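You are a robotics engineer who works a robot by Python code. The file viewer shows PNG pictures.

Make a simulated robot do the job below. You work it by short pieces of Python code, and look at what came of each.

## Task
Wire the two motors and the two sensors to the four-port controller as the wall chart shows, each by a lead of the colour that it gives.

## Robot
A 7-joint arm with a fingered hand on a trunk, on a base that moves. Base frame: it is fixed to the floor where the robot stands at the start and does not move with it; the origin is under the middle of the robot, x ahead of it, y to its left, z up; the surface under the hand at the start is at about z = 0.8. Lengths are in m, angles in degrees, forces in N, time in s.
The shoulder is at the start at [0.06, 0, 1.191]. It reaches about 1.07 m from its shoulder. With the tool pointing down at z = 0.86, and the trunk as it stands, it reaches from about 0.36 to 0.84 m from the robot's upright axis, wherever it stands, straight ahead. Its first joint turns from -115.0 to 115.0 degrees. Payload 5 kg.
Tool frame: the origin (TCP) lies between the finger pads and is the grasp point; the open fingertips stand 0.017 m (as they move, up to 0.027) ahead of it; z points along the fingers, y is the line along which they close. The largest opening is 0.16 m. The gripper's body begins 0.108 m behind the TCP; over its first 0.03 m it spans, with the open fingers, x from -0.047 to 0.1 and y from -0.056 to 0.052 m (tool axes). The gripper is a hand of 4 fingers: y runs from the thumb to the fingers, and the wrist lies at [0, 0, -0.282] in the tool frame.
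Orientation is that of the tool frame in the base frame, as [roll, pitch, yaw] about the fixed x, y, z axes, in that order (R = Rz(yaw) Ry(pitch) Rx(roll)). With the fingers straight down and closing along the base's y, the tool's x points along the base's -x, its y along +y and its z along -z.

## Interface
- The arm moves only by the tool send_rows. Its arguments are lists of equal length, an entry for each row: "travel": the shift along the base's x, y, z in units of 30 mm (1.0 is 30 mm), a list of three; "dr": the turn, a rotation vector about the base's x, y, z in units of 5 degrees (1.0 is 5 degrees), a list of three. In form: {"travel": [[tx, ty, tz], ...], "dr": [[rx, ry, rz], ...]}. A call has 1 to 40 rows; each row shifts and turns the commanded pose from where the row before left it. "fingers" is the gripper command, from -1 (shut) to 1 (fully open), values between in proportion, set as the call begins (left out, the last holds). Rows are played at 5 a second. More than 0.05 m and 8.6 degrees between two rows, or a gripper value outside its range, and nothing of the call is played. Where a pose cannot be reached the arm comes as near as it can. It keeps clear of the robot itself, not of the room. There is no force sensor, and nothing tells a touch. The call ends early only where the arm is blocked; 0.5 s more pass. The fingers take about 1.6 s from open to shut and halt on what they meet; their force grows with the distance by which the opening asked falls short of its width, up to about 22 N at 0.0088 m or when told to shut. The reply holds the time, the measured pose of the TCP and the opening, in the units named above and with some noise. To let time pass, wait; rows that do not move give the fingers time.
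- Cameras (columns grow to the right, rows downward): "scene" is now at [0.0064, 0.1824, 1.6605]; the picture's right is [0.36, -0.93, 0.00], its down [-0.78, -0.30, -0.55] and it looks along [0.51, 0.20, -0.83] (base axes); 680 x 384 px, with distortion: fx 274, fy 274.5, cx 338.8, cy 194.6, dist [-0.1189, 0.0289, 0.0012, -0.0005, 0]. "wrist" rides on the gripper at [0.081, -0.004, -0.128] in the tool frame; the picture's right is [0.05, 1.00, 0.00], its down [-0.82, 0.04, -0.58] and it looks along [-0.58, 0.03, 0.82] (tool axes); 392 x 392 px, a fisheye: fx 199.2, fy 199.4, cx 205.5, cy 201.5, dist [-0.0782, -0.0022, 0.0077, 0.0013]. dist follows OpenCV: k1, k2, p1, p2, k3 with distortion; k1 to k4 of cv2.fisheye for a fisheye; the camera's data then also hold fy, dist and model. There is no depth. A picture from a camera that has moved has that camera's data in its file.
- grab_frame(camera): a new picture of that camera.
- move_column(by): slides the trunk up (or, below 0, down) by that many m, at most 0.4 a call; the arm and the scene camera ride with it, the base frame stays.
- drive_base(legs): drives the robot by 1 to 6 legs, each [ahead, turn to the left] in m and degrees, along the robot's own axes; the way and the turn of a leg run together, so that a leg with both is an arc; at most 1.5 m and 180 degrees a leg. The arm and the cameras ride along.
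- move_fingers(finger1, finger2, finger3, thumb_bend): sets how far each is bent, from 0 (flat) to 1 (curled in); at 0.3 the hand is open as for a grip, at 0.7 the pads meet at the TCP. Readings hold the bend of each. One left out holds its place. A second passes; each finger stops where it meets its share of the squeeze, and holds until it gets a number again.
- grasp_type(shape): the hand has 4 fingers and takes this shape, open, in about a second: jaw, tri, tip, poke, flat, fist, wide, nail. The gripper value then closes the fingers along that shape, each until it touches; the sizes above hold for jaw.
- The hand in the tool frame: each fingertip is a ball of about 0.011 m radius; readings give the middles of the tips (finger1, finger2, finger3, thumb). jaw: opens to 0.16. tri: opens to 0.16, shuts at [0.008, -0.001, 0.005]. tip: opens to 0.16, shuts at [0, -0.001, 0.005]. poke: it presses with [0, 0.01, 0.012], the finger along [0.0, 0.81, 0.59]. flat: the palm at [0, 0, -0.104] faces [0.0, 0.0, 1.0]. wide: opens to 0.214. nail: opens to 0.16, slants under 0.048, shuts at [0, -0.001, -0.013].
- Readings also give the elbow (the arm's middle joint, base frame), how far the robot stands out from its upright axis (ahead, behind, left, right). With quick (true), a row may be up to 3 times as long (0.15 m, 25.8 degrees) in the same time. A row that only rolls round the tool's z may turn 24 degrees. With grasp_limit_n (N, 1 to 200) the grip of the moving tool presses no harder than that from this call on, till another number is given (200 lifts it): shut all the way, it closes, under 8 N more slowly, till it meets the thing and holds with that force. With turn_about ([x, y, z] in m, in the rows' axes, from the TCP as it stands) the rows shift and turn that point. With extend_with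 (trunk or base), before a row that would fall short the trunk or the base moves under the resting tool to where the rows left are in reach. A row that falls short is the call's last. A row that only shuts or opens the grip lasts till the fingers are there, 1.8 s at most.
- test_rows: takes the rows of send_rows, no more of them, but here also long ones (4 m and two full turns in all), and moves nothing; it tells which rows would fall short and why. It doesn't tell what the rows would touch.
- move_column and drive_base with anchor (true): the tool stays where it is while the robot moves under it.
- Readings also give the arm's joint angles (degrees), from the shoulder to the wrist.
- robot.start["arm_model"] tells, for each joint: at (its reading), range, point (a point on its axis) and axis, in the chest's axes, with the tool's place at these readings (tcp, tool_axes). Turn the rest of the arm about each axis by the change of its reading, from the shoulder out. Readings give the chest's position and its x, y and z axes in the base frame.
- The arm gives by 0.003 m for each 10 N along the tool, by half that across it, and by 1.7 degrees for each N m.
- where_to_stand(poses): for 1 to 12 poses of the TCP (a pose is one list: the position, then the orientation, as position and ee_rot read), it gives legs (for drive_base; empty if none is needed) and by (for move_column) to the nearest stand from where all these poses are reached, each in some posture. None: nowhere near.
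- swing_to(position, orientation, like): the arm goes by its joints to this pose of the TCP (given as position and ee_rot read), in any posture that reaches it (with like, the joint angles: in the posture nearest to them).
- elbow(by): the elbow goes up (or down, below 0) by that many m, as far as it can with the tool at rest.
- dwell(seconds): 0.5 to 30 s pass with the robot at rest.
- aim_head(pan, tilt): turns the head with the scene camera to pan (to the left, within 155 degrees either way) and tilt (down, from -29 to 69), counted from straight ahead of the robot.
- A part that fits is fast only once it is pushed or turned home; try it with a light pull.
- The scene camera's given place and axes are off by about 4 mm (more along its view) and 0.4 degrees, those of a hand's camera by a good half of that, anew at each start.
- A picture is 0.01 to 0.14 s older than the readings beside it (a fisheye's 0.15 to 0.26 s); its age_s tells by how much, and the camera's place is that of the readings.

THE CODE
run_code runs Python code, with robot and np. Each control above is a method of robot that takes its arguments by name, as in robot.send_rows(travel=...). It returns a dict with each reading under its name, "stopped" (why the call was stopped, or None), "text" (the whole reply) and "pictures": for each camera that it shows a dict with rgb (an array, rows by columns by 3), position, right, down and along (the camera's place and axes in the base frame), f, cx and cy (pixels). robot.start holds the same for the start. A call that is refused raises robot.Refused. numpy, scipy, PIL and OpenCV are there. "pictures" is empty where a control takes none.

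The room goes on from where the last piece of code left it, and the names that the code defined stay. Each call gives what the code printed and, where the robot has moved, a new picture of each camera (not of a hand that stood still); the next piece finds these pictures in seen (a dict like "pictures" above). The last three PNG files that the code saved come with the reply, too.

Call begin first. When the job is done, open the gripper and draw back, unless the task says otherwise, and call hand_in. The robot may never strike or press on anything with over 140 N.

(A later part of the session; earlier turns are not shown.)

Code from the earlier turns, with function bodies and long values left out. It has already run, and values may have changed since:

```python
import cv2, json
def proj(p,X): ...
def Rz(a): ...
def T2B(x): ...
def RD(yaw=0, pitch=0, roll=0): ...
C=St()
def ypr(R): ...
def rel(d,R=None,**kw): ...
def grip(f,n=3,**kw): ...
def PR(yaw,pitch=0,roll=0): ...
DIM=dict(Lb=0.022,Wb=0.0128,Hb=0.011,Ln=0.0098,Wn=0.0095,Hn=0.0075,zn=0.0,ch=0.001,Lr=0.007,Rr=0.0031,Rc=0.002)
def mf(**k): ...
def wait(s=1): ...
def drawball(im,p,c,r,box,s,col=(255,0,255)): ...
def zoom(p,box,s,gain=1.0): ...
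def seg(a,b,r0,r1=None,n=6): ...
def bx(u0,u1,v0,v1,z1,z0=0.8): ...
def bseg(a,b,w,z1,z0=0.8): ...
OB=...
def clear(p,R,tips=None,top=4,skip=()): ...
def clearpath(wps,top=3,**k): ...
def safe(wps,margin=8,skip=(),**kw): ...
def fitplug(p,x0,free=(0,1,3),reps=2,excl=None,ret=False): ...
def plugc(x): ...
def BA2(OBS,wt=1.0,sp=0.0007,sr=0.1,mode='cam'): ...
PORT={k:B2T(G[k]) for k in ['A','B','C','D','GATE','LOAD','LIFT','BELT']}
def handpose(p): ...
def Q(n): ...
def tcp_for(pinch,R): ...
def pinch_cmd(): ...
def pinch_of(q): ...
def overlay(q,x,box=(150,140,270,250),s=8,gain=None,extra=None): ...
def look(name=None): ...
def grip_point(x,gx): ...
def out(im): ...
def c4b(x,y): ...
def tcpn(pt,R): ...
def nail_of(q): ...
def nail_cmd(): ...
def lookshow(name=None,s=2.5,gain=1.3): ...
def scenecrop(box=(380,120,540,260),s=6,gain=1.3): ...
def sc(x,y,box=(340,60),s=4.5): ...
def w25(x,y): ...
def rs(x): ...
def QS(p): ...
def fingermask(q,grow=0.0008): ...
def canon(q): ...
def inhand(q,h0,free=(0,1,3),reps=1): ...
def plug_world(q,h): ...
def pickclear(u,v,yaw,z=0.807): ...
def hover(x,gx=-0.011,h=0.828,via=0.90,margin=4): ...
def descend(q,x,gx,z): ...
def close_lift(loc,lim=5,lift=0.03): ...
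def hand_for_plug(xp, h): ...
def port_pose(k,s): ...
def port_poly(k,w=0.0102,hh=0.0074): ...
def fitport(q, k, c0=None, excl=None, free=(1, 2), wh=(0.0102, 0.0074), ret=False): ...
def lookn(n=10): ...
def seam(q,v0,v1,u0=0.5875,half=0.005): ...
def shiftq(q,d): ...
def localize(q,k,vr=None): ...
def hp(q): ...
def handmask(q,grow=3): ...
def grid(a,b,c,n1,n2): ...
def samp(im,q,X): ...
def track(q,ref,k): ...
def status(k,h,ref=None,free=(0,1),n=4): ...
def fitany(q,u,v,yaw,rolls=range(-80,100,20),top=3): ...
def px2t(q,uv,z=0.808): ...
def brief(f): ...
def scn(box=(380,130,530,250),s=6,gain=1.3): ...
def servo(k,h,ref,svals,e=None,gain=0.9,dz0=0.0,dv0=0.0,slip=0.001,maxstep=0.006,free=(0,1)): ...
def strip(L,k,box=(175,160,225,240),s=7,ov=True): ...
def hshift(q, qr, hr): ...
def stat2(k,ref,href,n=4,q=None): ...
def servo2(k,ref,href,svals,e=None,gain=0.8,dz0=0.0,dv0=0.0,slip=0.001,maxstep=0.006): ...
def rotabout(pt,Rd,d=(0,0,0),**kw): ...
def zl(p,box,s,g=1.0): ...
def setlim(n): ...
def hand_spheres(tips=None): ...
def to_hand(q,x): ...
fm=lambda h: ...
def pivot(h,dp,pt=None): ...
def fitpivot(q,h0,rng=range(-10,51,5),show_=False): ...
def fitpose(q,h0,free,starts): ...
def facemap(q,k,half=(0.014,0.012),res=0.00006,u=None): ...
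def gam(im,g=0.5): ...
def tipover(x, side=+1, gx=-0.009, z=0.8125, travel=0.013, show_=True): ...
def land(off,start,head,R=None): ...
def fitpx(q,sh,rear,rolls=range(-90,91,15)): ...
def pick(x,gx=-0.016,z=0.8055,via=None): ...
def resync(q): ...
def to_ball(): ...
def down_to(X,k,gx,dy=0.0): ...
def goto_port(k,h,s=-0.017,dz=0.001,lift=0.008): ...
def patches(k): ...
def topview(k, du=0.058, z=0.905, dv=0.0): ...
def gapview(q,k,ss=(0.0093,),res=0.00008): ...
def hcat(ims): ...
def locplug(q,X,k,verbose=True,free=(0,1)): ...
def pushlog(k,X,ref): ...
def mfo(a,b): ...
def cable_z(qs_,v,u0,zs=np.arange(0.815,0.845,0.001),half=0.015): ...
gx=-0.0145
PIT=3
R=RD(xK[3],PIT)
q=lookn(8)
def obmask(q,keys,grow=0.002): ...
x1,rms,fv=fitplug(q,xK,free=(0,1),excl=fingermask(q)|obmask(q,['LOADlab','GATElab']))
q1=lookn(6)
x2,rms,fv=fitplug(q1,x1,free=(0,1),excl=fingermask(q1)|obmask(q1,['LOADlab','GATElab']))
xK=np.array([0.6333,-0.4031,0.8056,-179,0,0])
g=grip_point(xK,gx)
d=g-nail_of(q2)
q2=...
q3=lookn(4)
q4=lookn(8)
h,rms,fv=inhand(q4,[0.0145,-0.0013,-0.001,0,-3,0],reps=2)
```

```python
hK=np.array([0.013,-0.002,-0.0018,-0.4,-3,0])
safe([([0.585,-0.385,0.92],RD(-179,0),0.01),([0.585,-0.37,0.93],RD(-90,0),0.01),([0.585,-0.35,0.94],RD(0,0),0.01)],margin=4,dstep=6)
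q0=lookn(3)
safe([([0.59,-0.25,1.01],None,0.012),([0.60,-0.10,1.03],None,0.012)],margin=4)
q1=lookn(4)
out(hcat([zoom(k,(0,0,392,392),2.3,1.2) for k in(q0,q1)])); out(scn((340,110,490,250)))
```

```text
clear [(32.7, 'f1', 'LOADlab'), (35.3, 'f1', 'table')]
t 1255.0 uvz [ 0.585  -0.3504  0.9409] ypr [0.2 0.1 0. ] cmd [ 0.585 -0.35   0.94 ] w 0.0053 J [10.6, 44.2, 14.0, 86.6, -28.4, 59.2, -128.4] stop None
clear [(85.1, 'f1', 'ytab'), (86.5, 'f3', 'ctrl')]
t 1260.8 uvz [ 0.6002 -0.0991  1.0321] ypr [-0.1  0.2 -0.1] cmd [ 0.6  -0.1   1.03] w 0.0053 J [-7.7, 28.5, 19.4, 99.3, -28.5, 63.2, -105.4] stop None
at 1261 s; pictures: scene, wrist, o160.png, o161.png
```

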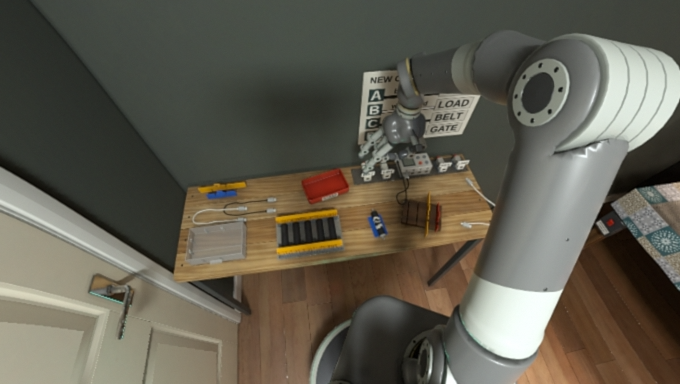

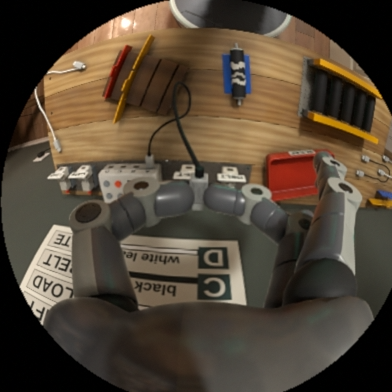

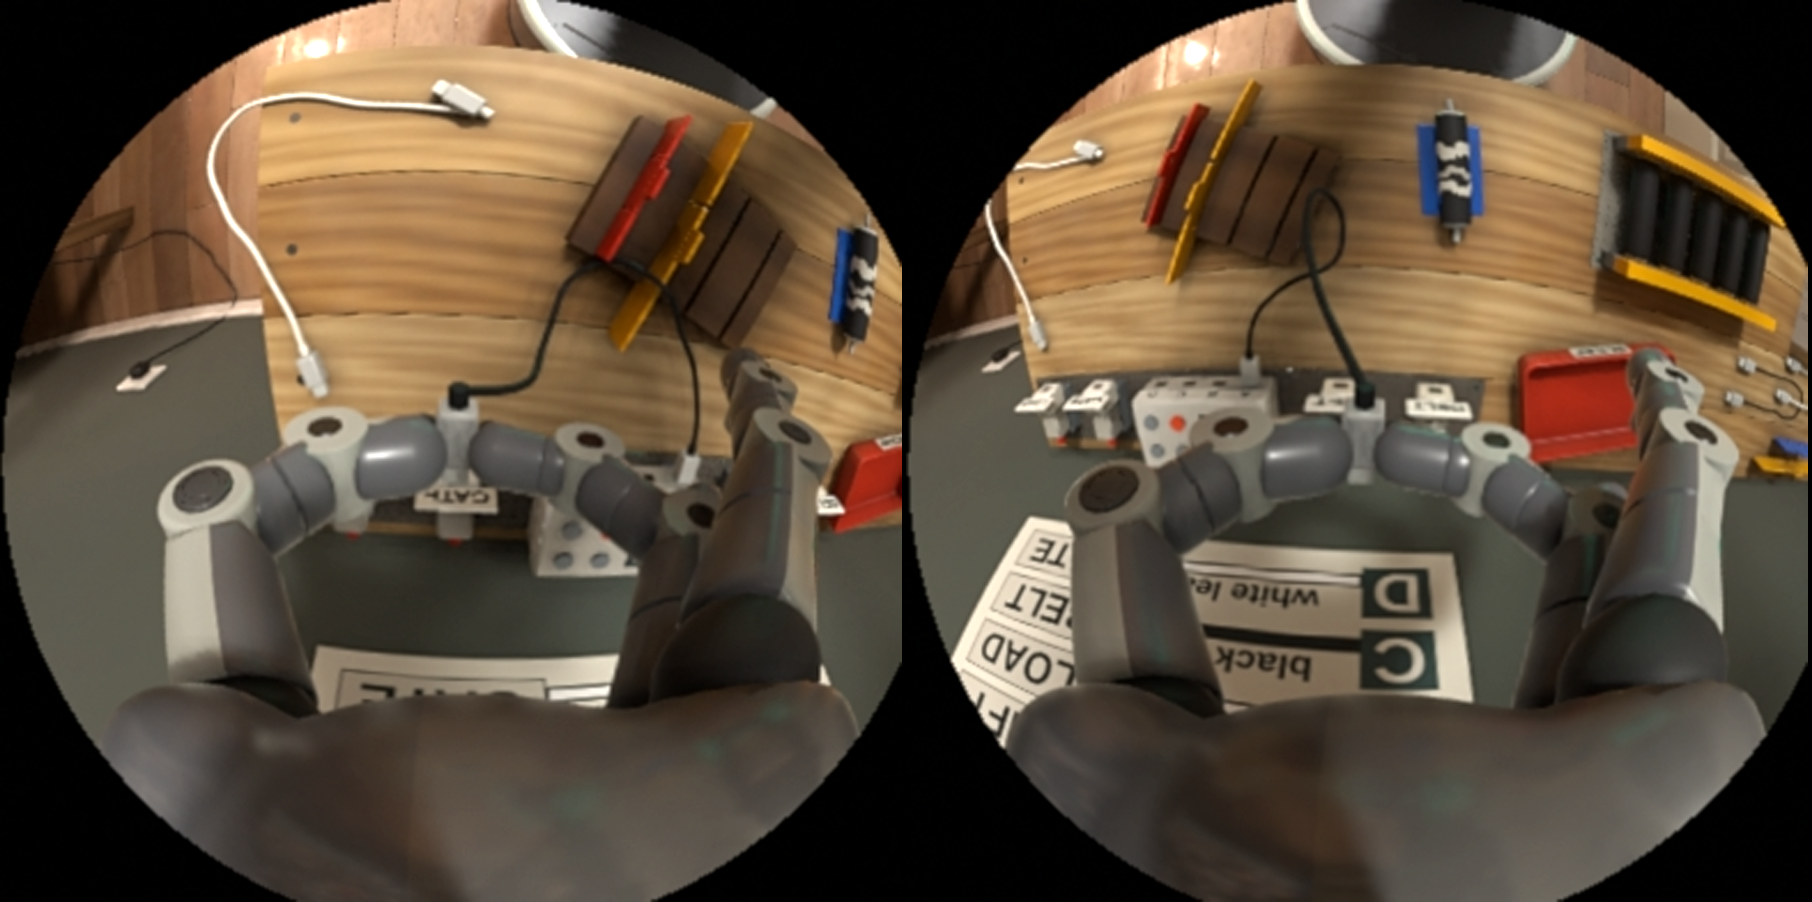

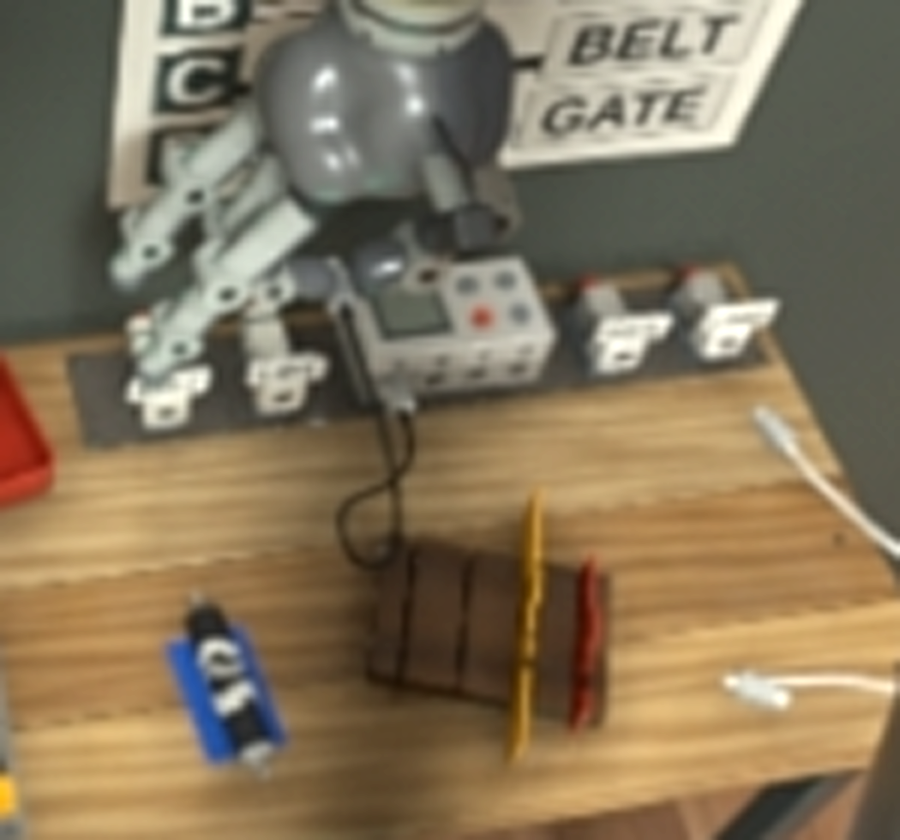

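```python
safe([([0.62,-0.10,0.93],None,0.010),([0.625,-0.118,0.875],RD(0,3),0.008)],margin=4)
grip(-1,4,grasp_limit_n=12); mf(finger1=0.0,finger3=0.0); wait(2.5)
tp,Rp=hand_for_plug(port_pose('LIFT',-0.014),hK); print(tp,ypr(Rp))
print(clear(*hand_for_plug(port_pose('LIFT',0.0044),hK),top=4))
safe([(tp+[-0.004,0,0.008],Rp,0.006),(tp,Rp,0.003)],margin=3)
q=lookn(10); out(zoom(q,(0,0,392,392),2.5,1.2)); out(overlay(q,plug_world(q,hK),box=(160,150,250,240),extra=[port_poly('LIFT')]))
```

```text
clear [(14.9, 'f3', 'BELTlab'), (23.5, 'f3', 'BELT')]
t 1265.4 uvz [ 0.6253 -0.1166  0.8772] ypr [-0.2  2.8  0. ] cmd [ 0.625 -0.118  0.875] w 0.0053 J [-8.9, 44.7, 16.1, 98.8, -29.3, 42.1, -95.7] stop None
f -1 w 0.0045 bend [0.27, 0.74, 0.26, 0.59] tips [[0.0297, 0.0945, 0.0038], [-0.0003, 0.0122, -0.012], [-0.0299, 0.0965, 0.0039], [-0.0002, -0.0173, -0.0139]] 
{'finger1': 0.0, 'finger3': 0.0} w 0.1183 bend [0.12, 0.74, 0.11, 0.59] tips [[0.0296, 0.1131, -0.0063], [-0.0003, 0.0122, -0.012], [-0.03, 0.1142, -0.007], [-0.0002, -0.0173, -0.0139]] 
w 0.1204 bend [0.1, 0.74, 0.09, 0.59] tips [[0.0299, 0.115, -0.0084], [-0.0003, 0.0122, -0.012], [-0.0302, 0.1159, -0.0072], [-0.0002, -0.0173, -0.0139]]
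[ 0.6428 -0.1192  0.8372] [ 0.0995  2.9999 -0.0209]
[(-7.8, 'f3', 'BELTlab'), (6.1, 'th', 'ctrl'), (6.4, 'thtip', 'LIFT'), (6.9, 'th', 'LIFTlab')]
Traceback (most recent call last):
  File "code177", line 5, in <module>
    safe([(tp+[-0.004,0,0.008],Rp,0.006),(tp,Rp,0.003)],margin=3)
    ~~~~^^^^^^^^^^^^^^^^^^^^^^^^^^^^^^^^^^^^^^^^^^^^^^^^^^^^^^^^^
  File "code20", line 52, in safe
    if c[0][0]<margin: raise Exception('too close %s'%c)
                       ^^^^^^^^^^^^^^^^^^^^^^^^^^^^^^^^^
Exception: too close [(-1.8, 'f3', 'BELTlab'), (10.6, 'f3', 'BELT'), (23.5, 'th', 'ctrl')]
at 1270 s; pictures: scene, wrist
```

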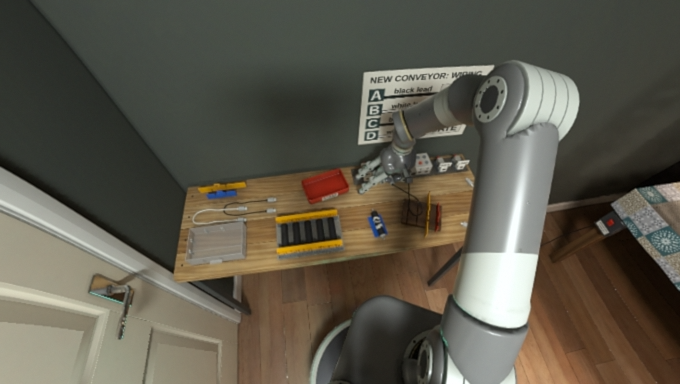

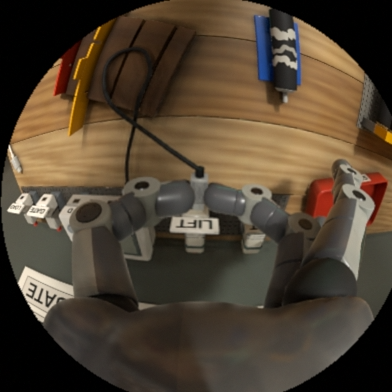

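```python
mf(finger1=0.0,finger3=0.0); wait(3); mf(finger3=0.0); wait(3)
print(clear(*hand_for_plug(port_pose('LIFT',0.0044),hK),top=4))
```

```text
{'finger1': 0.0, 'finger3': 0.0} w 0.1247 bend [0.06, 0.74, 0.02, 0.59] tips [[0.0296, 0.1201, -0.0122], [-0.0003, 0.0122, -0.012], [-0.0285, 0.1231, -0.0131], [-0.0002, -0.0173, -0.0139]] 
w 0.1247 bend [0.06, 0.74, 0.02, 0.59] tips [[0.0296, 0.1201, -0.0122], [-0.0003, 0.0122, -0.012], [-0.0285, 0.1231, -0.0131], [-0.0002, -0.0173, -0.0139]]
{'finger3': 0.0} w 0.1247 bend [0.06, 0.74, 0.02, 0.59] tips [[0.0296, 0.1201, -0.0122], [-0.0003, 0.0122, -0.012], [-0.0285, 0.1231, -0.0131], [-0.0002, -0.0173, -0.0139]] 
w 0.1247 bend [0.06, 0.74, 0.02, 0.59] tips [[0.0296, 0.1201, -0.0122], [-0.0003, 0.0122, -0.012], [-0.0285, 0.1231, -0.0131], [-0.0002, -0.0173, -0.0139]]
[(-1.8, 'f3', 'BELTlab'), (6.1, 'th', 'ctrl'), (6.4, 'thtip', 'LIFT'), (6.9, 'th', 'LIFTlab')]
at 1278 s; pictures: scene, wrist
```

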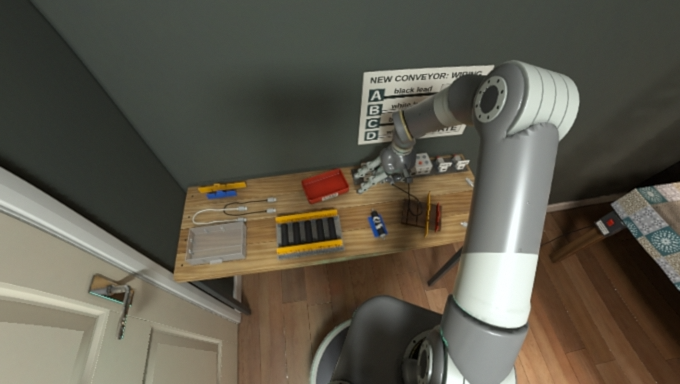

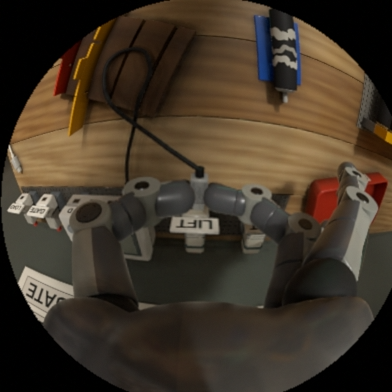

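```python
def ppose(k,s,roll=0,pitch=0):
    x=port_pose(k,s); x[5]=roll; x[4]=pitch; return x
for r_ in (0,1.5,2.5): print(r_,clear(*hand_for_plug(ppose('LIFT',0.0044,r_),hK),top=2))
tp,Rp=hand_for_plug(ppose('LIFT',-0.013,1.5),hK); print(tp,ypr(Rp))
safe([(tp+[-0.004,0,0.008],Rp,0.006),(tp,Rp,0.003)],margin=1)
q=lookn(10); out(zoom(q,(0,0,392,392),2.5,1.2)); out(overlay(q,plug_world(q,hK),box=(160,150,250,240),extra=[port_poly('LIFT')]))
```

```text
0 [(-1.8, 'f3', 'BELTlab'), (6.1, 'th', 'ctrl')]
1.5 [(-0.4, 'f3', 'BELTlab'), (5.6, 'th', 'ctrl')]
2.5 [(-0.1, 'f3', 'BELTlab'), (5.3, 'th', 'ctrl')]
[ 0.6438 -0.1193  0.8373] [0.0996 3.0104 1.479 ]
clear [(3.6, 'f3', 'BELTlab'), (18.8, 'f3', 'BELT')]
t 1279.7 uvz [ 0.6451 -0.1182  0.8376] ypr [0.4 2.9 1.5] cmd [ 0.6438 -0.1193  0.8373] w 0.1247 J [-9.3, 50.9, 15.3, 93.7, -27.7, 40.7, -97.9] stop None
at 1280 s; pictures: scene, wrist, o162.png, o163.png
```

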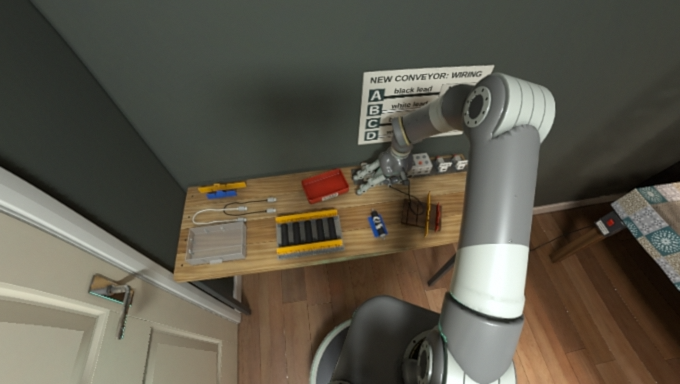

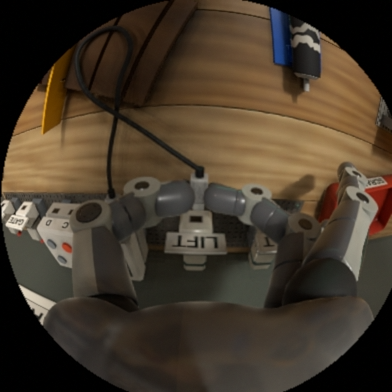

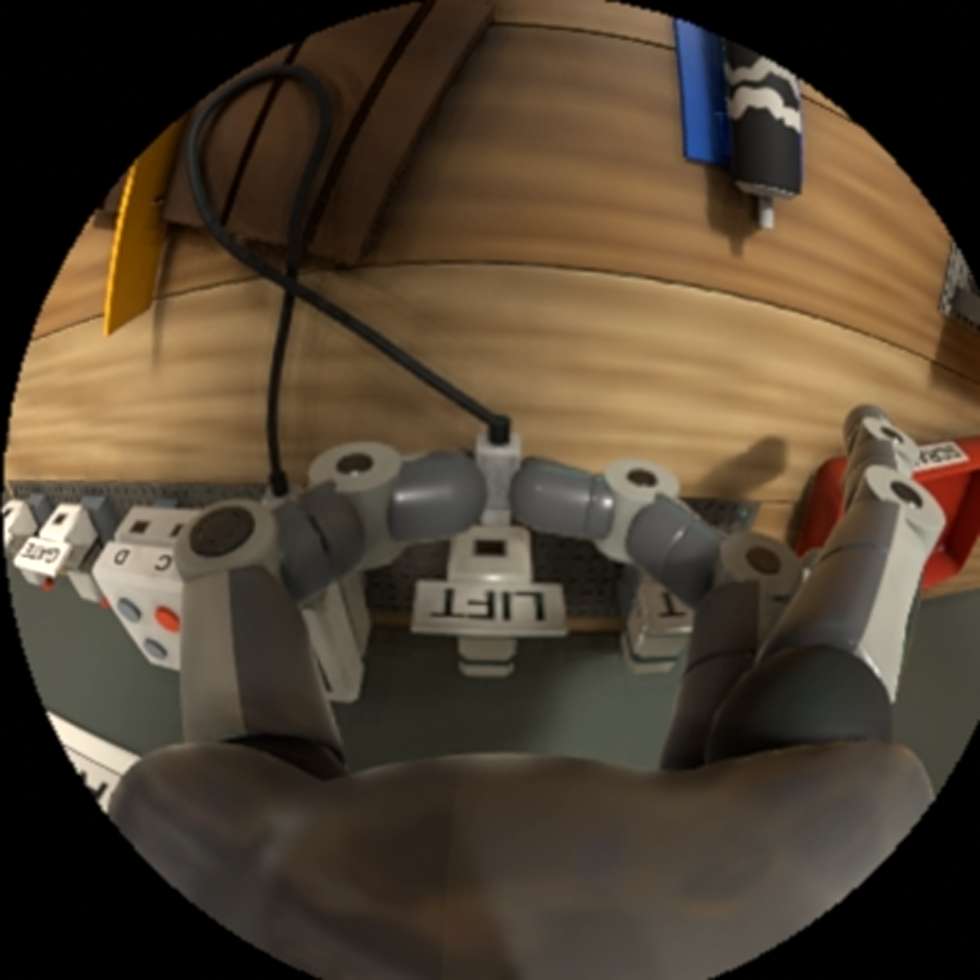

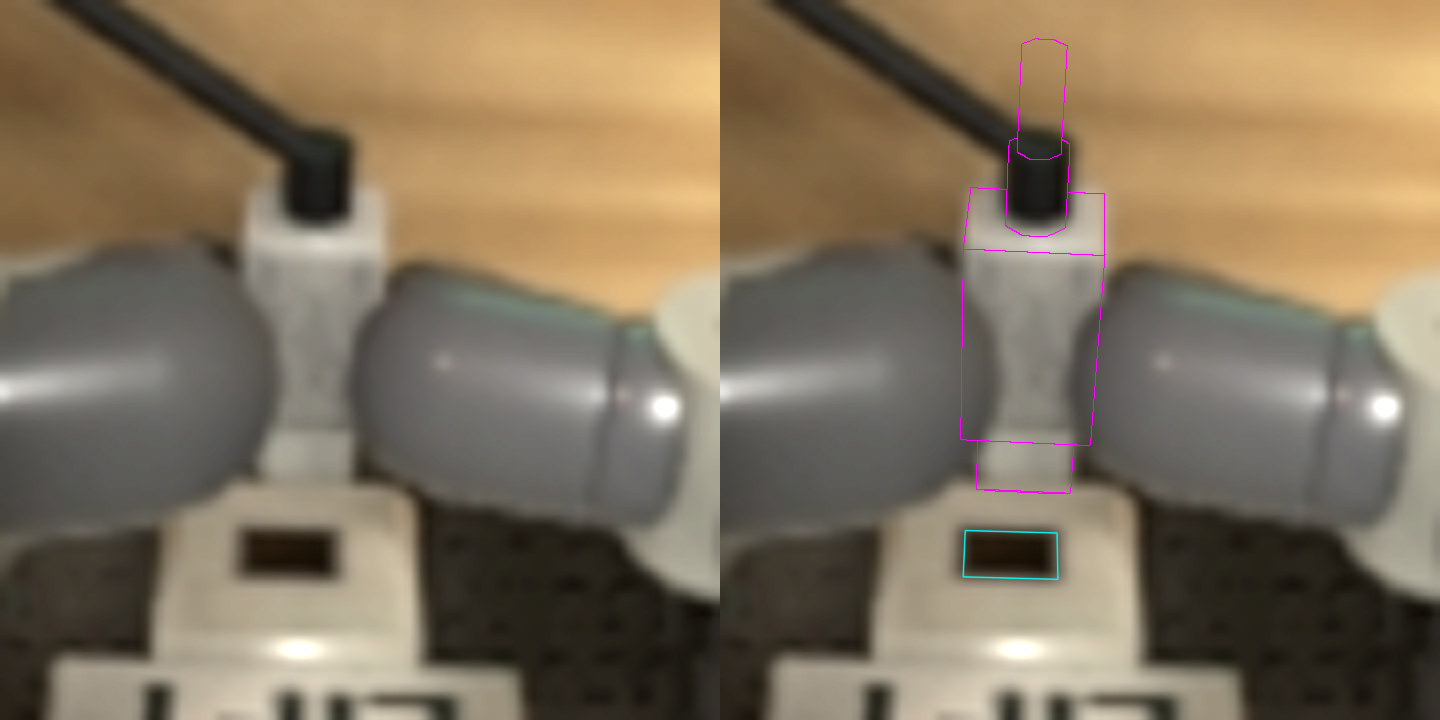

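```python
SEAMV=[(-0.14,-0.065)]
REF=localize(q,'LIFT',vr=(-0.14,-0.07))
h,rms,fv=inhand(q,[0.0128,-0.002,-0.0016,-0.4,-3,0],free=(0,1,3),reps=2); print(fm(h),rms)
h2,rms,fv=inhand(q,h,free=(0,1,2,3),reps=1); print(fm(h2),rms)
hK=h.copy(); HREF=(q,hK)
L=servo2('LIFT',REF,HREF,[-0.007,-0.003,-0.001,0.001,0.003]); out(strip(L,'LIFT'))
```

```text
localize d [-0.02  0.15  0.18] seam sd 0.05
[12.3 -2.3 -1.6 -1.1 -3.   0. ] 10.57582785993142
[12.3 -2.3 -1.6 -1.1 -3.   0. ] 10.58210544627641
s -12.5 dv 0.8 dz 1.2 | h [12.3 -2.3] 1.0 | lag [1.1 1.2 1.1] | trk [-0.1  0.2  0.2] 0.7 w 0.1247
s -7.6 dv -1.0 dz 1.1 | h [12.3 -2.3] 3.8 | lag [0.5 0.2 1.9] | trk [0.5 0.2 0.6] 2.4 w 0.1247
s -3.6 dv 1.1 dz 0.6 | h [12.3 -2.3] 4.1 | lag [-0.1  1.4  2.3] | trk [-0.5  1.   1.3] 2.9 w 0.1247
s -0.8 dv 0.8 dz -0.6 | h [12.2 -2.3] 4.1 | lag [0.1 2.  1.6] | trk [-0.3  0.8  1. ] 2.7 w 0.1247
s -0.0 dv -0.3 dz -0.8 | h [12.2 -2.2] 4.0 | lag [-0.8  1.5  0.9] | trk [0.5 0.6 1.2] 2.5 w 0.1247
s 1.6 dv -0.4 dz 1.3 | h [ 9.6 -2.2] 4.9 | lag [0.4 1.1 2.4] | trk [-0.5  0.7  0.9] 3.1 w 0.1247
slip
at 1287 s; pictures: scene, wrist, o164.png
```

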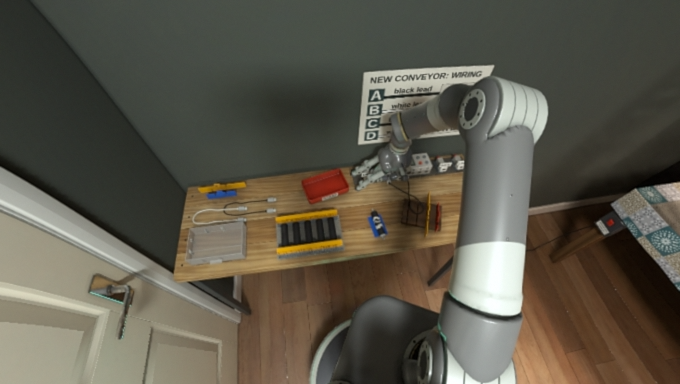

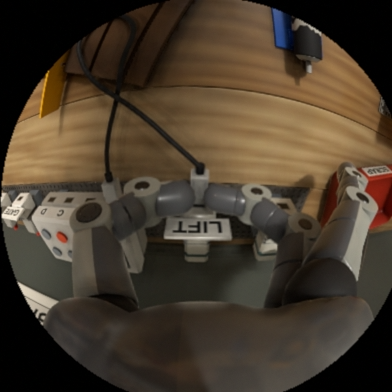

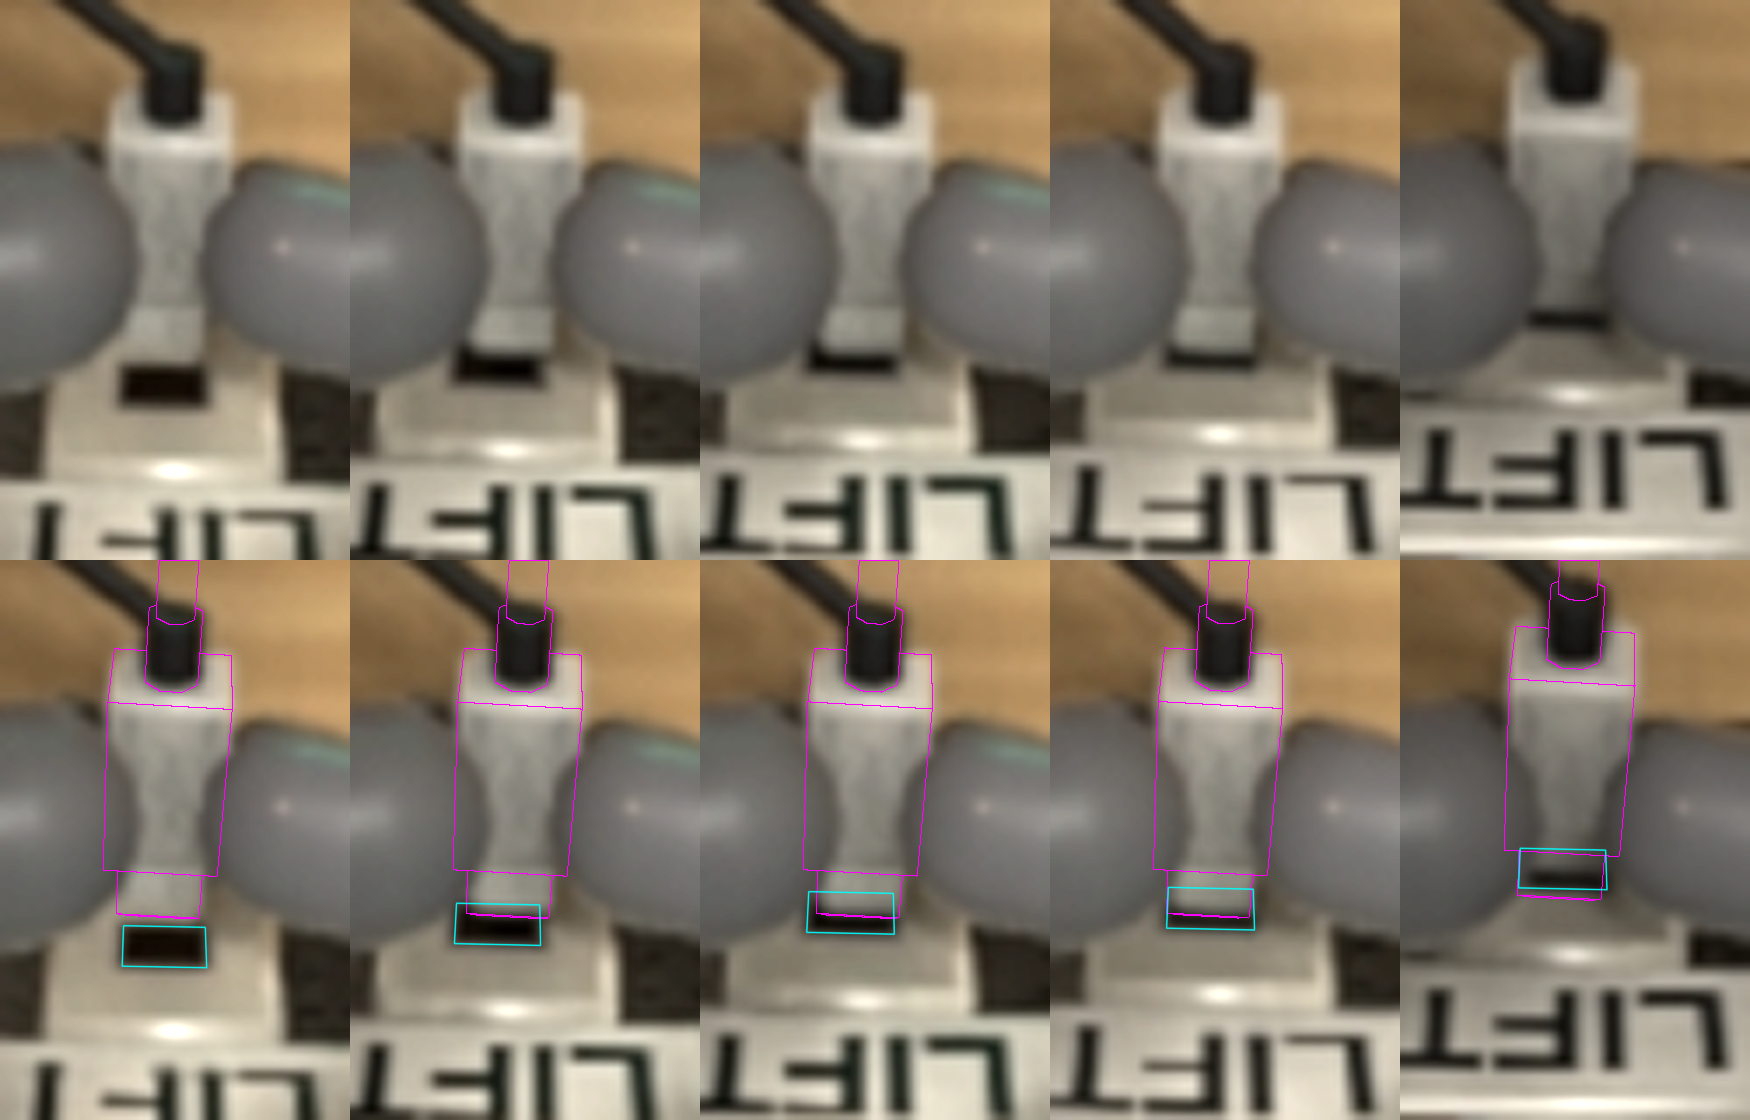

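```python
q=lookn(12); qq,d,tr,ns=track(q,REF,'LIFT'); print(d,C.last['fingertips'])
for p0 in (-3,-10,-18):
    h,rms,fv=inhand(q,[0.0105,-0.0022,-0.0016,-1,p0,0],free=(0,1,3,4),reps=2); w=plug_world(qq,h); tip=w[:3]+PR(*w[3:6])@[DIM['Ln'],0,0]; print(fm(h),rms,(tip-PORT['LIFT'])*1e3)
out(overlay(qq,plug_world(qq,h),box=(170,150,230,230),s=12,extra=[port_poly('LIFT')]))
out(scn((360,150,430,200),14))
```

```text
[-0.0005  0.0007  0.0009] [[0.0296, 0.1201, -0.0122], [-0.0003, 0.0122, -0.012], [-0.0302, 0.1269, -0.0169], [-0.0002, -0.0173, -0.0139]]
[  6.8  -1.3  -1.6   1.1 -13.6   0. ] 11.346140007729971 [-1.3274  0.8464 -0.5786]
[  6.8  -1.2  -1.6   1.2 -13.6   0. ] 11.06631797148698 [-1.2666  0.945  -0.5781]
[ 10.   -2.2  -1.6  -1.  -21.1   0. ] 9.487202617751153 [ 1.5744 -0.3636 -1.6245]
at 1287 s; pictures: scene, wrist, o165.png, o166.png
```

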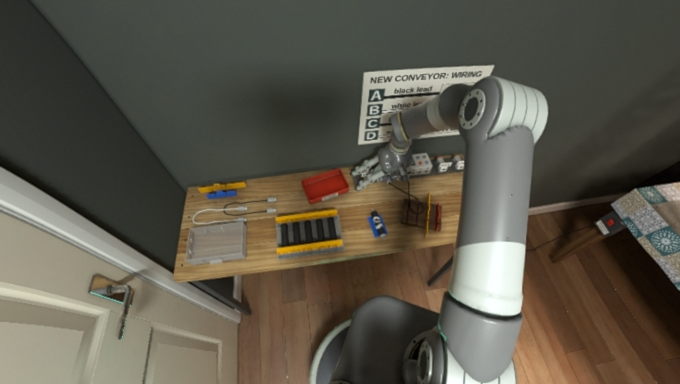

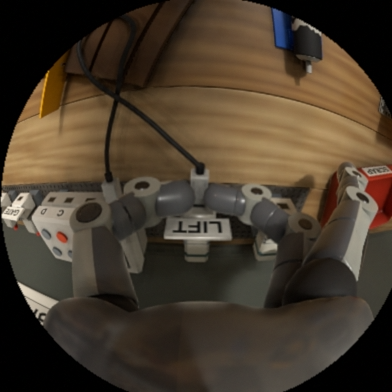

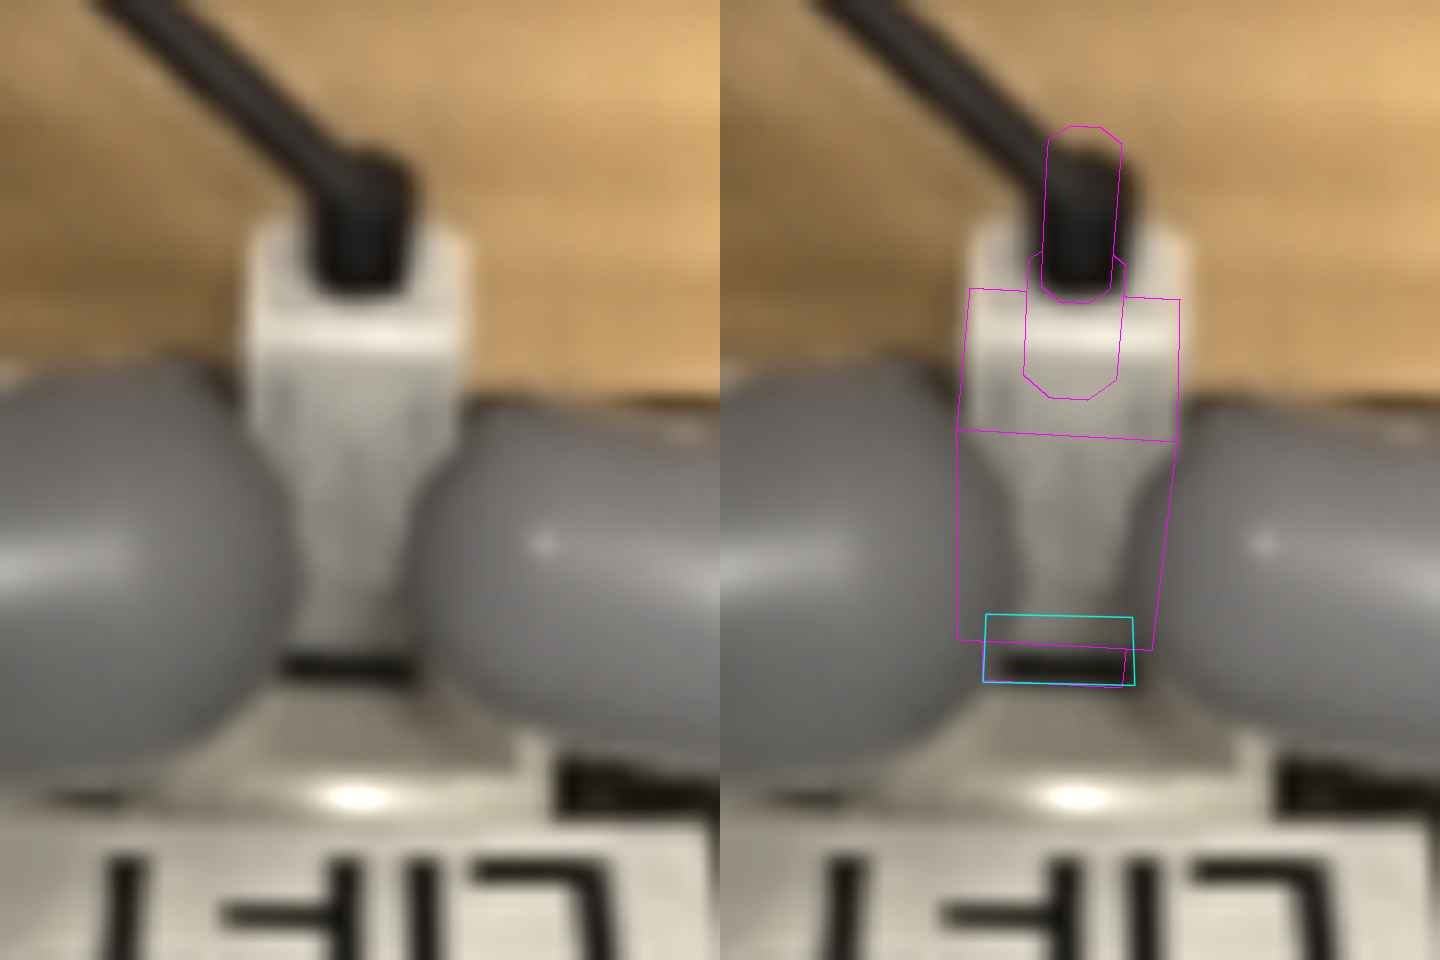

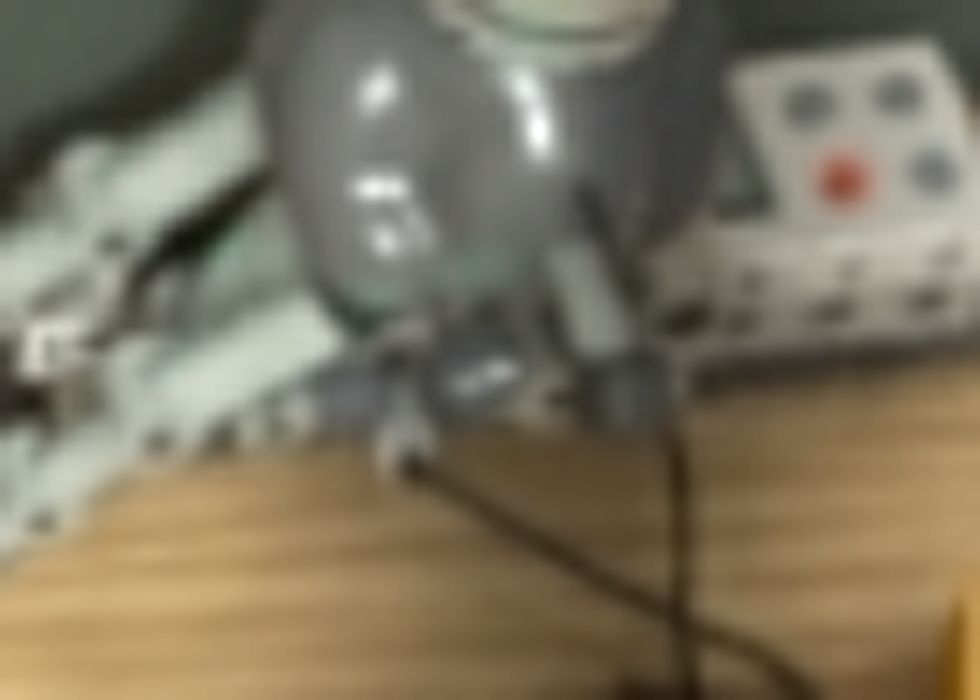

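```python
rel([-0.012,0,0.001],step=0.003,verbose=False); resync(look())
R=RD(0,0); g=np.array([0.634,-0.124,0.8055])
safe([(tcpn(g+[0,0,0.022],R),R,0.004),(tcpn(g+[0,0,0.009],R),R,0.004)],margin=1)
q0=lookn(5); print(nail_of(q0))
rel([0,0,0.8062-nail_of(q0)[2]],step=0.002,verbose=False); q1=lookn(5); print(nail_of(q1))
out(hcat([zoom(k,(160,145,250,230),7,1.3) for k in(q0,q1)]))
```

```text
clear [(1.3, 'f3', 'BELTlab'), (8.8, 'f3', 'BELT')]
t 1291.3 uvz [ 0.6358 -0.1231  0.8143] ypr [-0.2 -0.1  0.2] cmd [ 0.634  -0.1235  0.8145] w 0.1247 J [-10.9, 53.6, 13.5, 92.1, -29.2, 42.4, -97.0] stop None
[ 0.6354 -0.1234  0.8151]
[ 0.6344 -0.1236  0.8088]
at 1294 s; pictures: scene, wrist, o167.png
```

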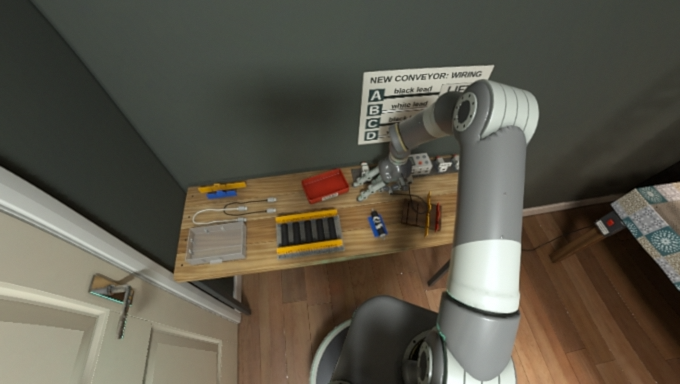

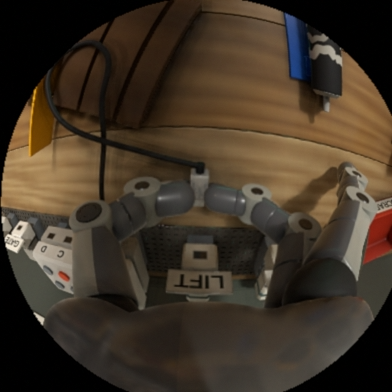

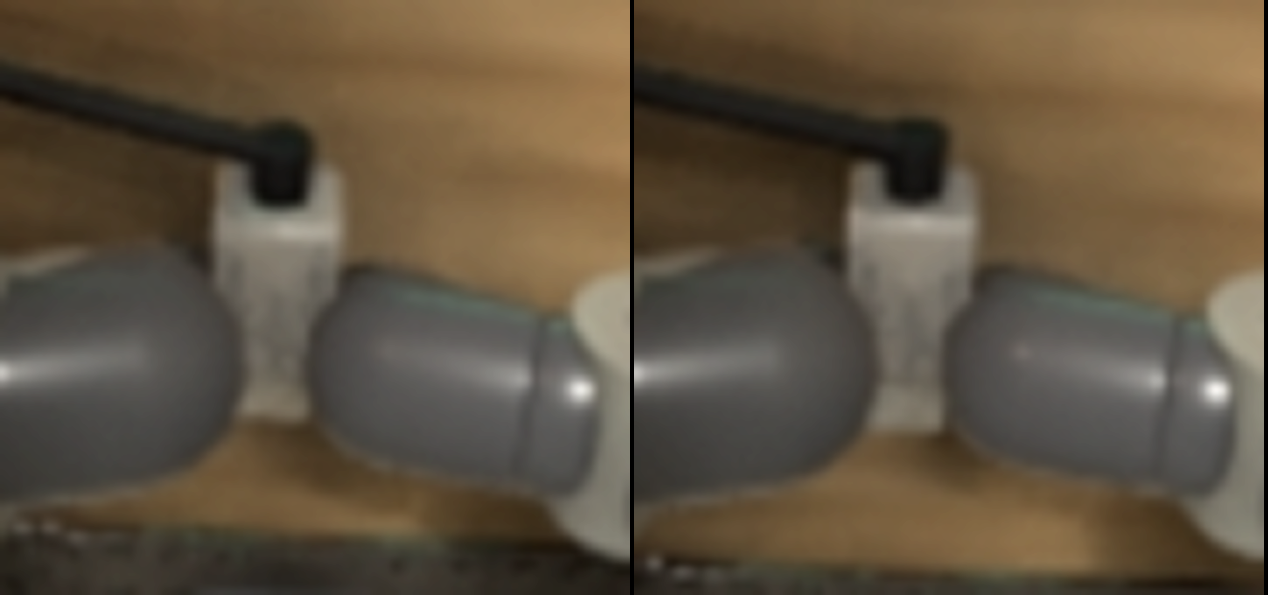

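```python
rel([0,0,-0.002],step=0.002,verbose=False); q0=lookn(4); print(nail_of(q0))
grip(-0.89,4,grasp_limit_n=5); q1=lookn(6); print(nail_of(q1))
x,rms,fv=fitplug(q1,np.r_[nail_of(q1)[:2]+[0.009,-0.002],0.8056,0],excl=fingermask(q1)); print(x,rms)
out(hcat([zoom(q0,(160,145,250,230),7,1.3),overlay(q1,x,box=(160,145,250,230),s=7)]))
```

```text
[ 0.634  -0.1236  0.8067]
f -0.89 w 0.009 bend [0.06, 0.73, 0.0, 0.58] tips [[0.0296, 0.1201, -0.0122], [0.0, 0.0139, -0.0116], [-0.0296, 0.1265, -0.0157], [-0.0005, -0.0175, -0.0138]] 
[ 0.6349 -0.1237  0.8041]
[ 0.6429 -0.1251  0.8056 -0.28    0.      0.    ] 9.154652137420577
at 1296 s; pictures: scene, wrist, o168.png
```

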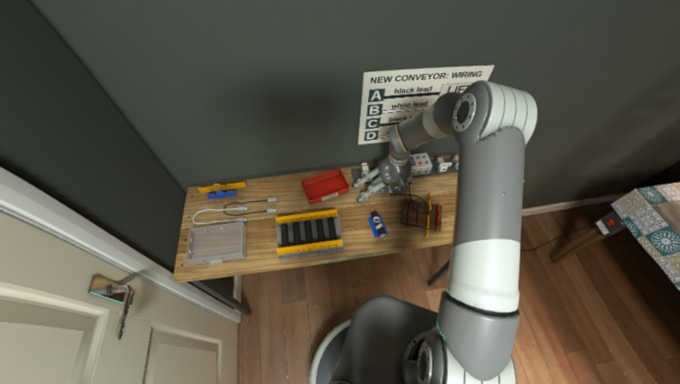

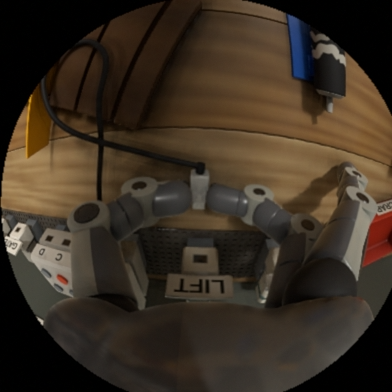

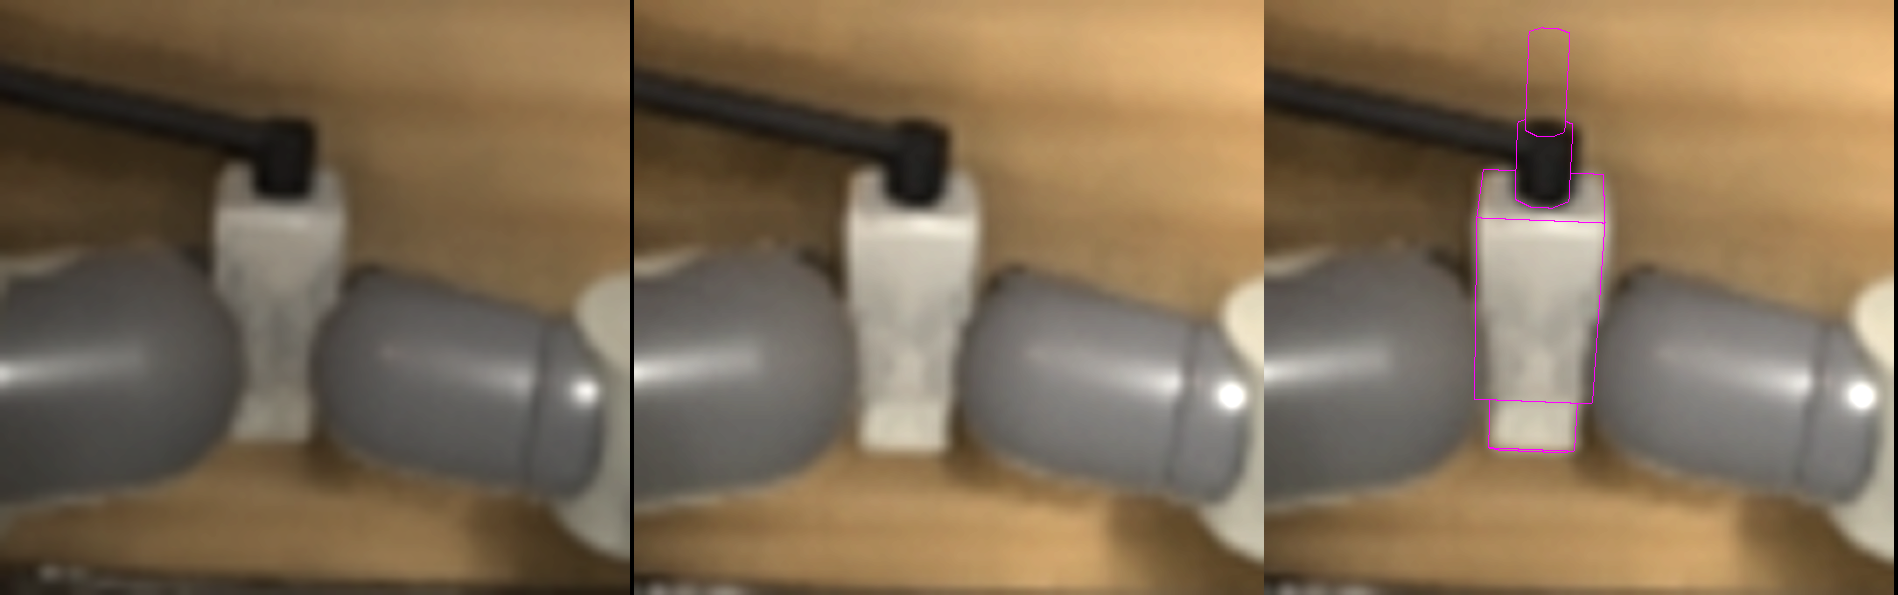

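```python
xK=x.copy(); grip(-0.83,3)
g=grip_point(xK,-0.016); g[2]=0.8055
rel(g-nail_of(q1),step=0.003,verbose=False); q2=lookn(5); xK,rms,fv=fitplug(q2,xK,excl=fingermask(q2)); g=grip_point(xK,-0.016); g[2]=0.8055; print(xK,rms,nail_of(q2),g)
d=g-nail_of(q2)
if np.abs(d).max()>0.0009: rel(d,step=0.003,verbose=False); q2=lookn(4); print(nail_of(q2))
loc=to_hand(q2,xK)[:3]; print(loc)
hK,q3,q4=close_lift(loc,lift=0.034)
```

```text
f -0.83 w 0.0138 bend [0.02, 0.72, 0.01, 0.57] tips [[0.0299, 0.1242, -0.0154], [0.0005, 0.0167, -0.0123], [-0.0298, 0.1255, -0.0152], [0.0001, -0.0196, -0.0134]] 
[ 0.6475 -0.1239  0.8056  0.9547  0.      0.    ] 7.214040701066034 [ 0.6268 -0.1252  0.8045] [ 0.6315 -0.1241  0.8055]
[ 0.6315 -0.1252  0.8058]
[ 0.0161  0.0009 -0.0002]
f -1 w 0.0058 bend [0.18, 0.73, 0.16, 0.59] tips [[0.0291, 0.1055, -0.0015], [-0.0003, 0.0128, -0.0117], [-0.0298, 0.1077, -0.0009], [-0.0001, -0.0159, -0.015]] 
after close [ 0.6314 -0.1236  0.8073] [-0.0348 -0.0968  0.7946] 0.0056
t 1304.6 uvz [ 0.632  -0.1227  0.8396] ypr [-0.1 -0.   0.2] cmd [ 0.6308 -0.1237  0.84  ] w 0.0056 J [-10.2, 50.6, 14.3, 93.6, -29.3, 44.2, -97.8] stop None
[[0.0303, 0.1005, 0.0023], [-0.0003, 0.0128, -0.0117], [-0.0306, 0.1076, -0.001], [-0.0001, -0.0159, -0.015]] 0.0056
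in hand [16.8 -1.1 -1.8  0.8  0.   0. ] 8.6
in hand [16.8 -1.1 -1.8  0.6  0.   0. ] 10.2
at 1305 s; pictures: scene, wrist, o169.png
```

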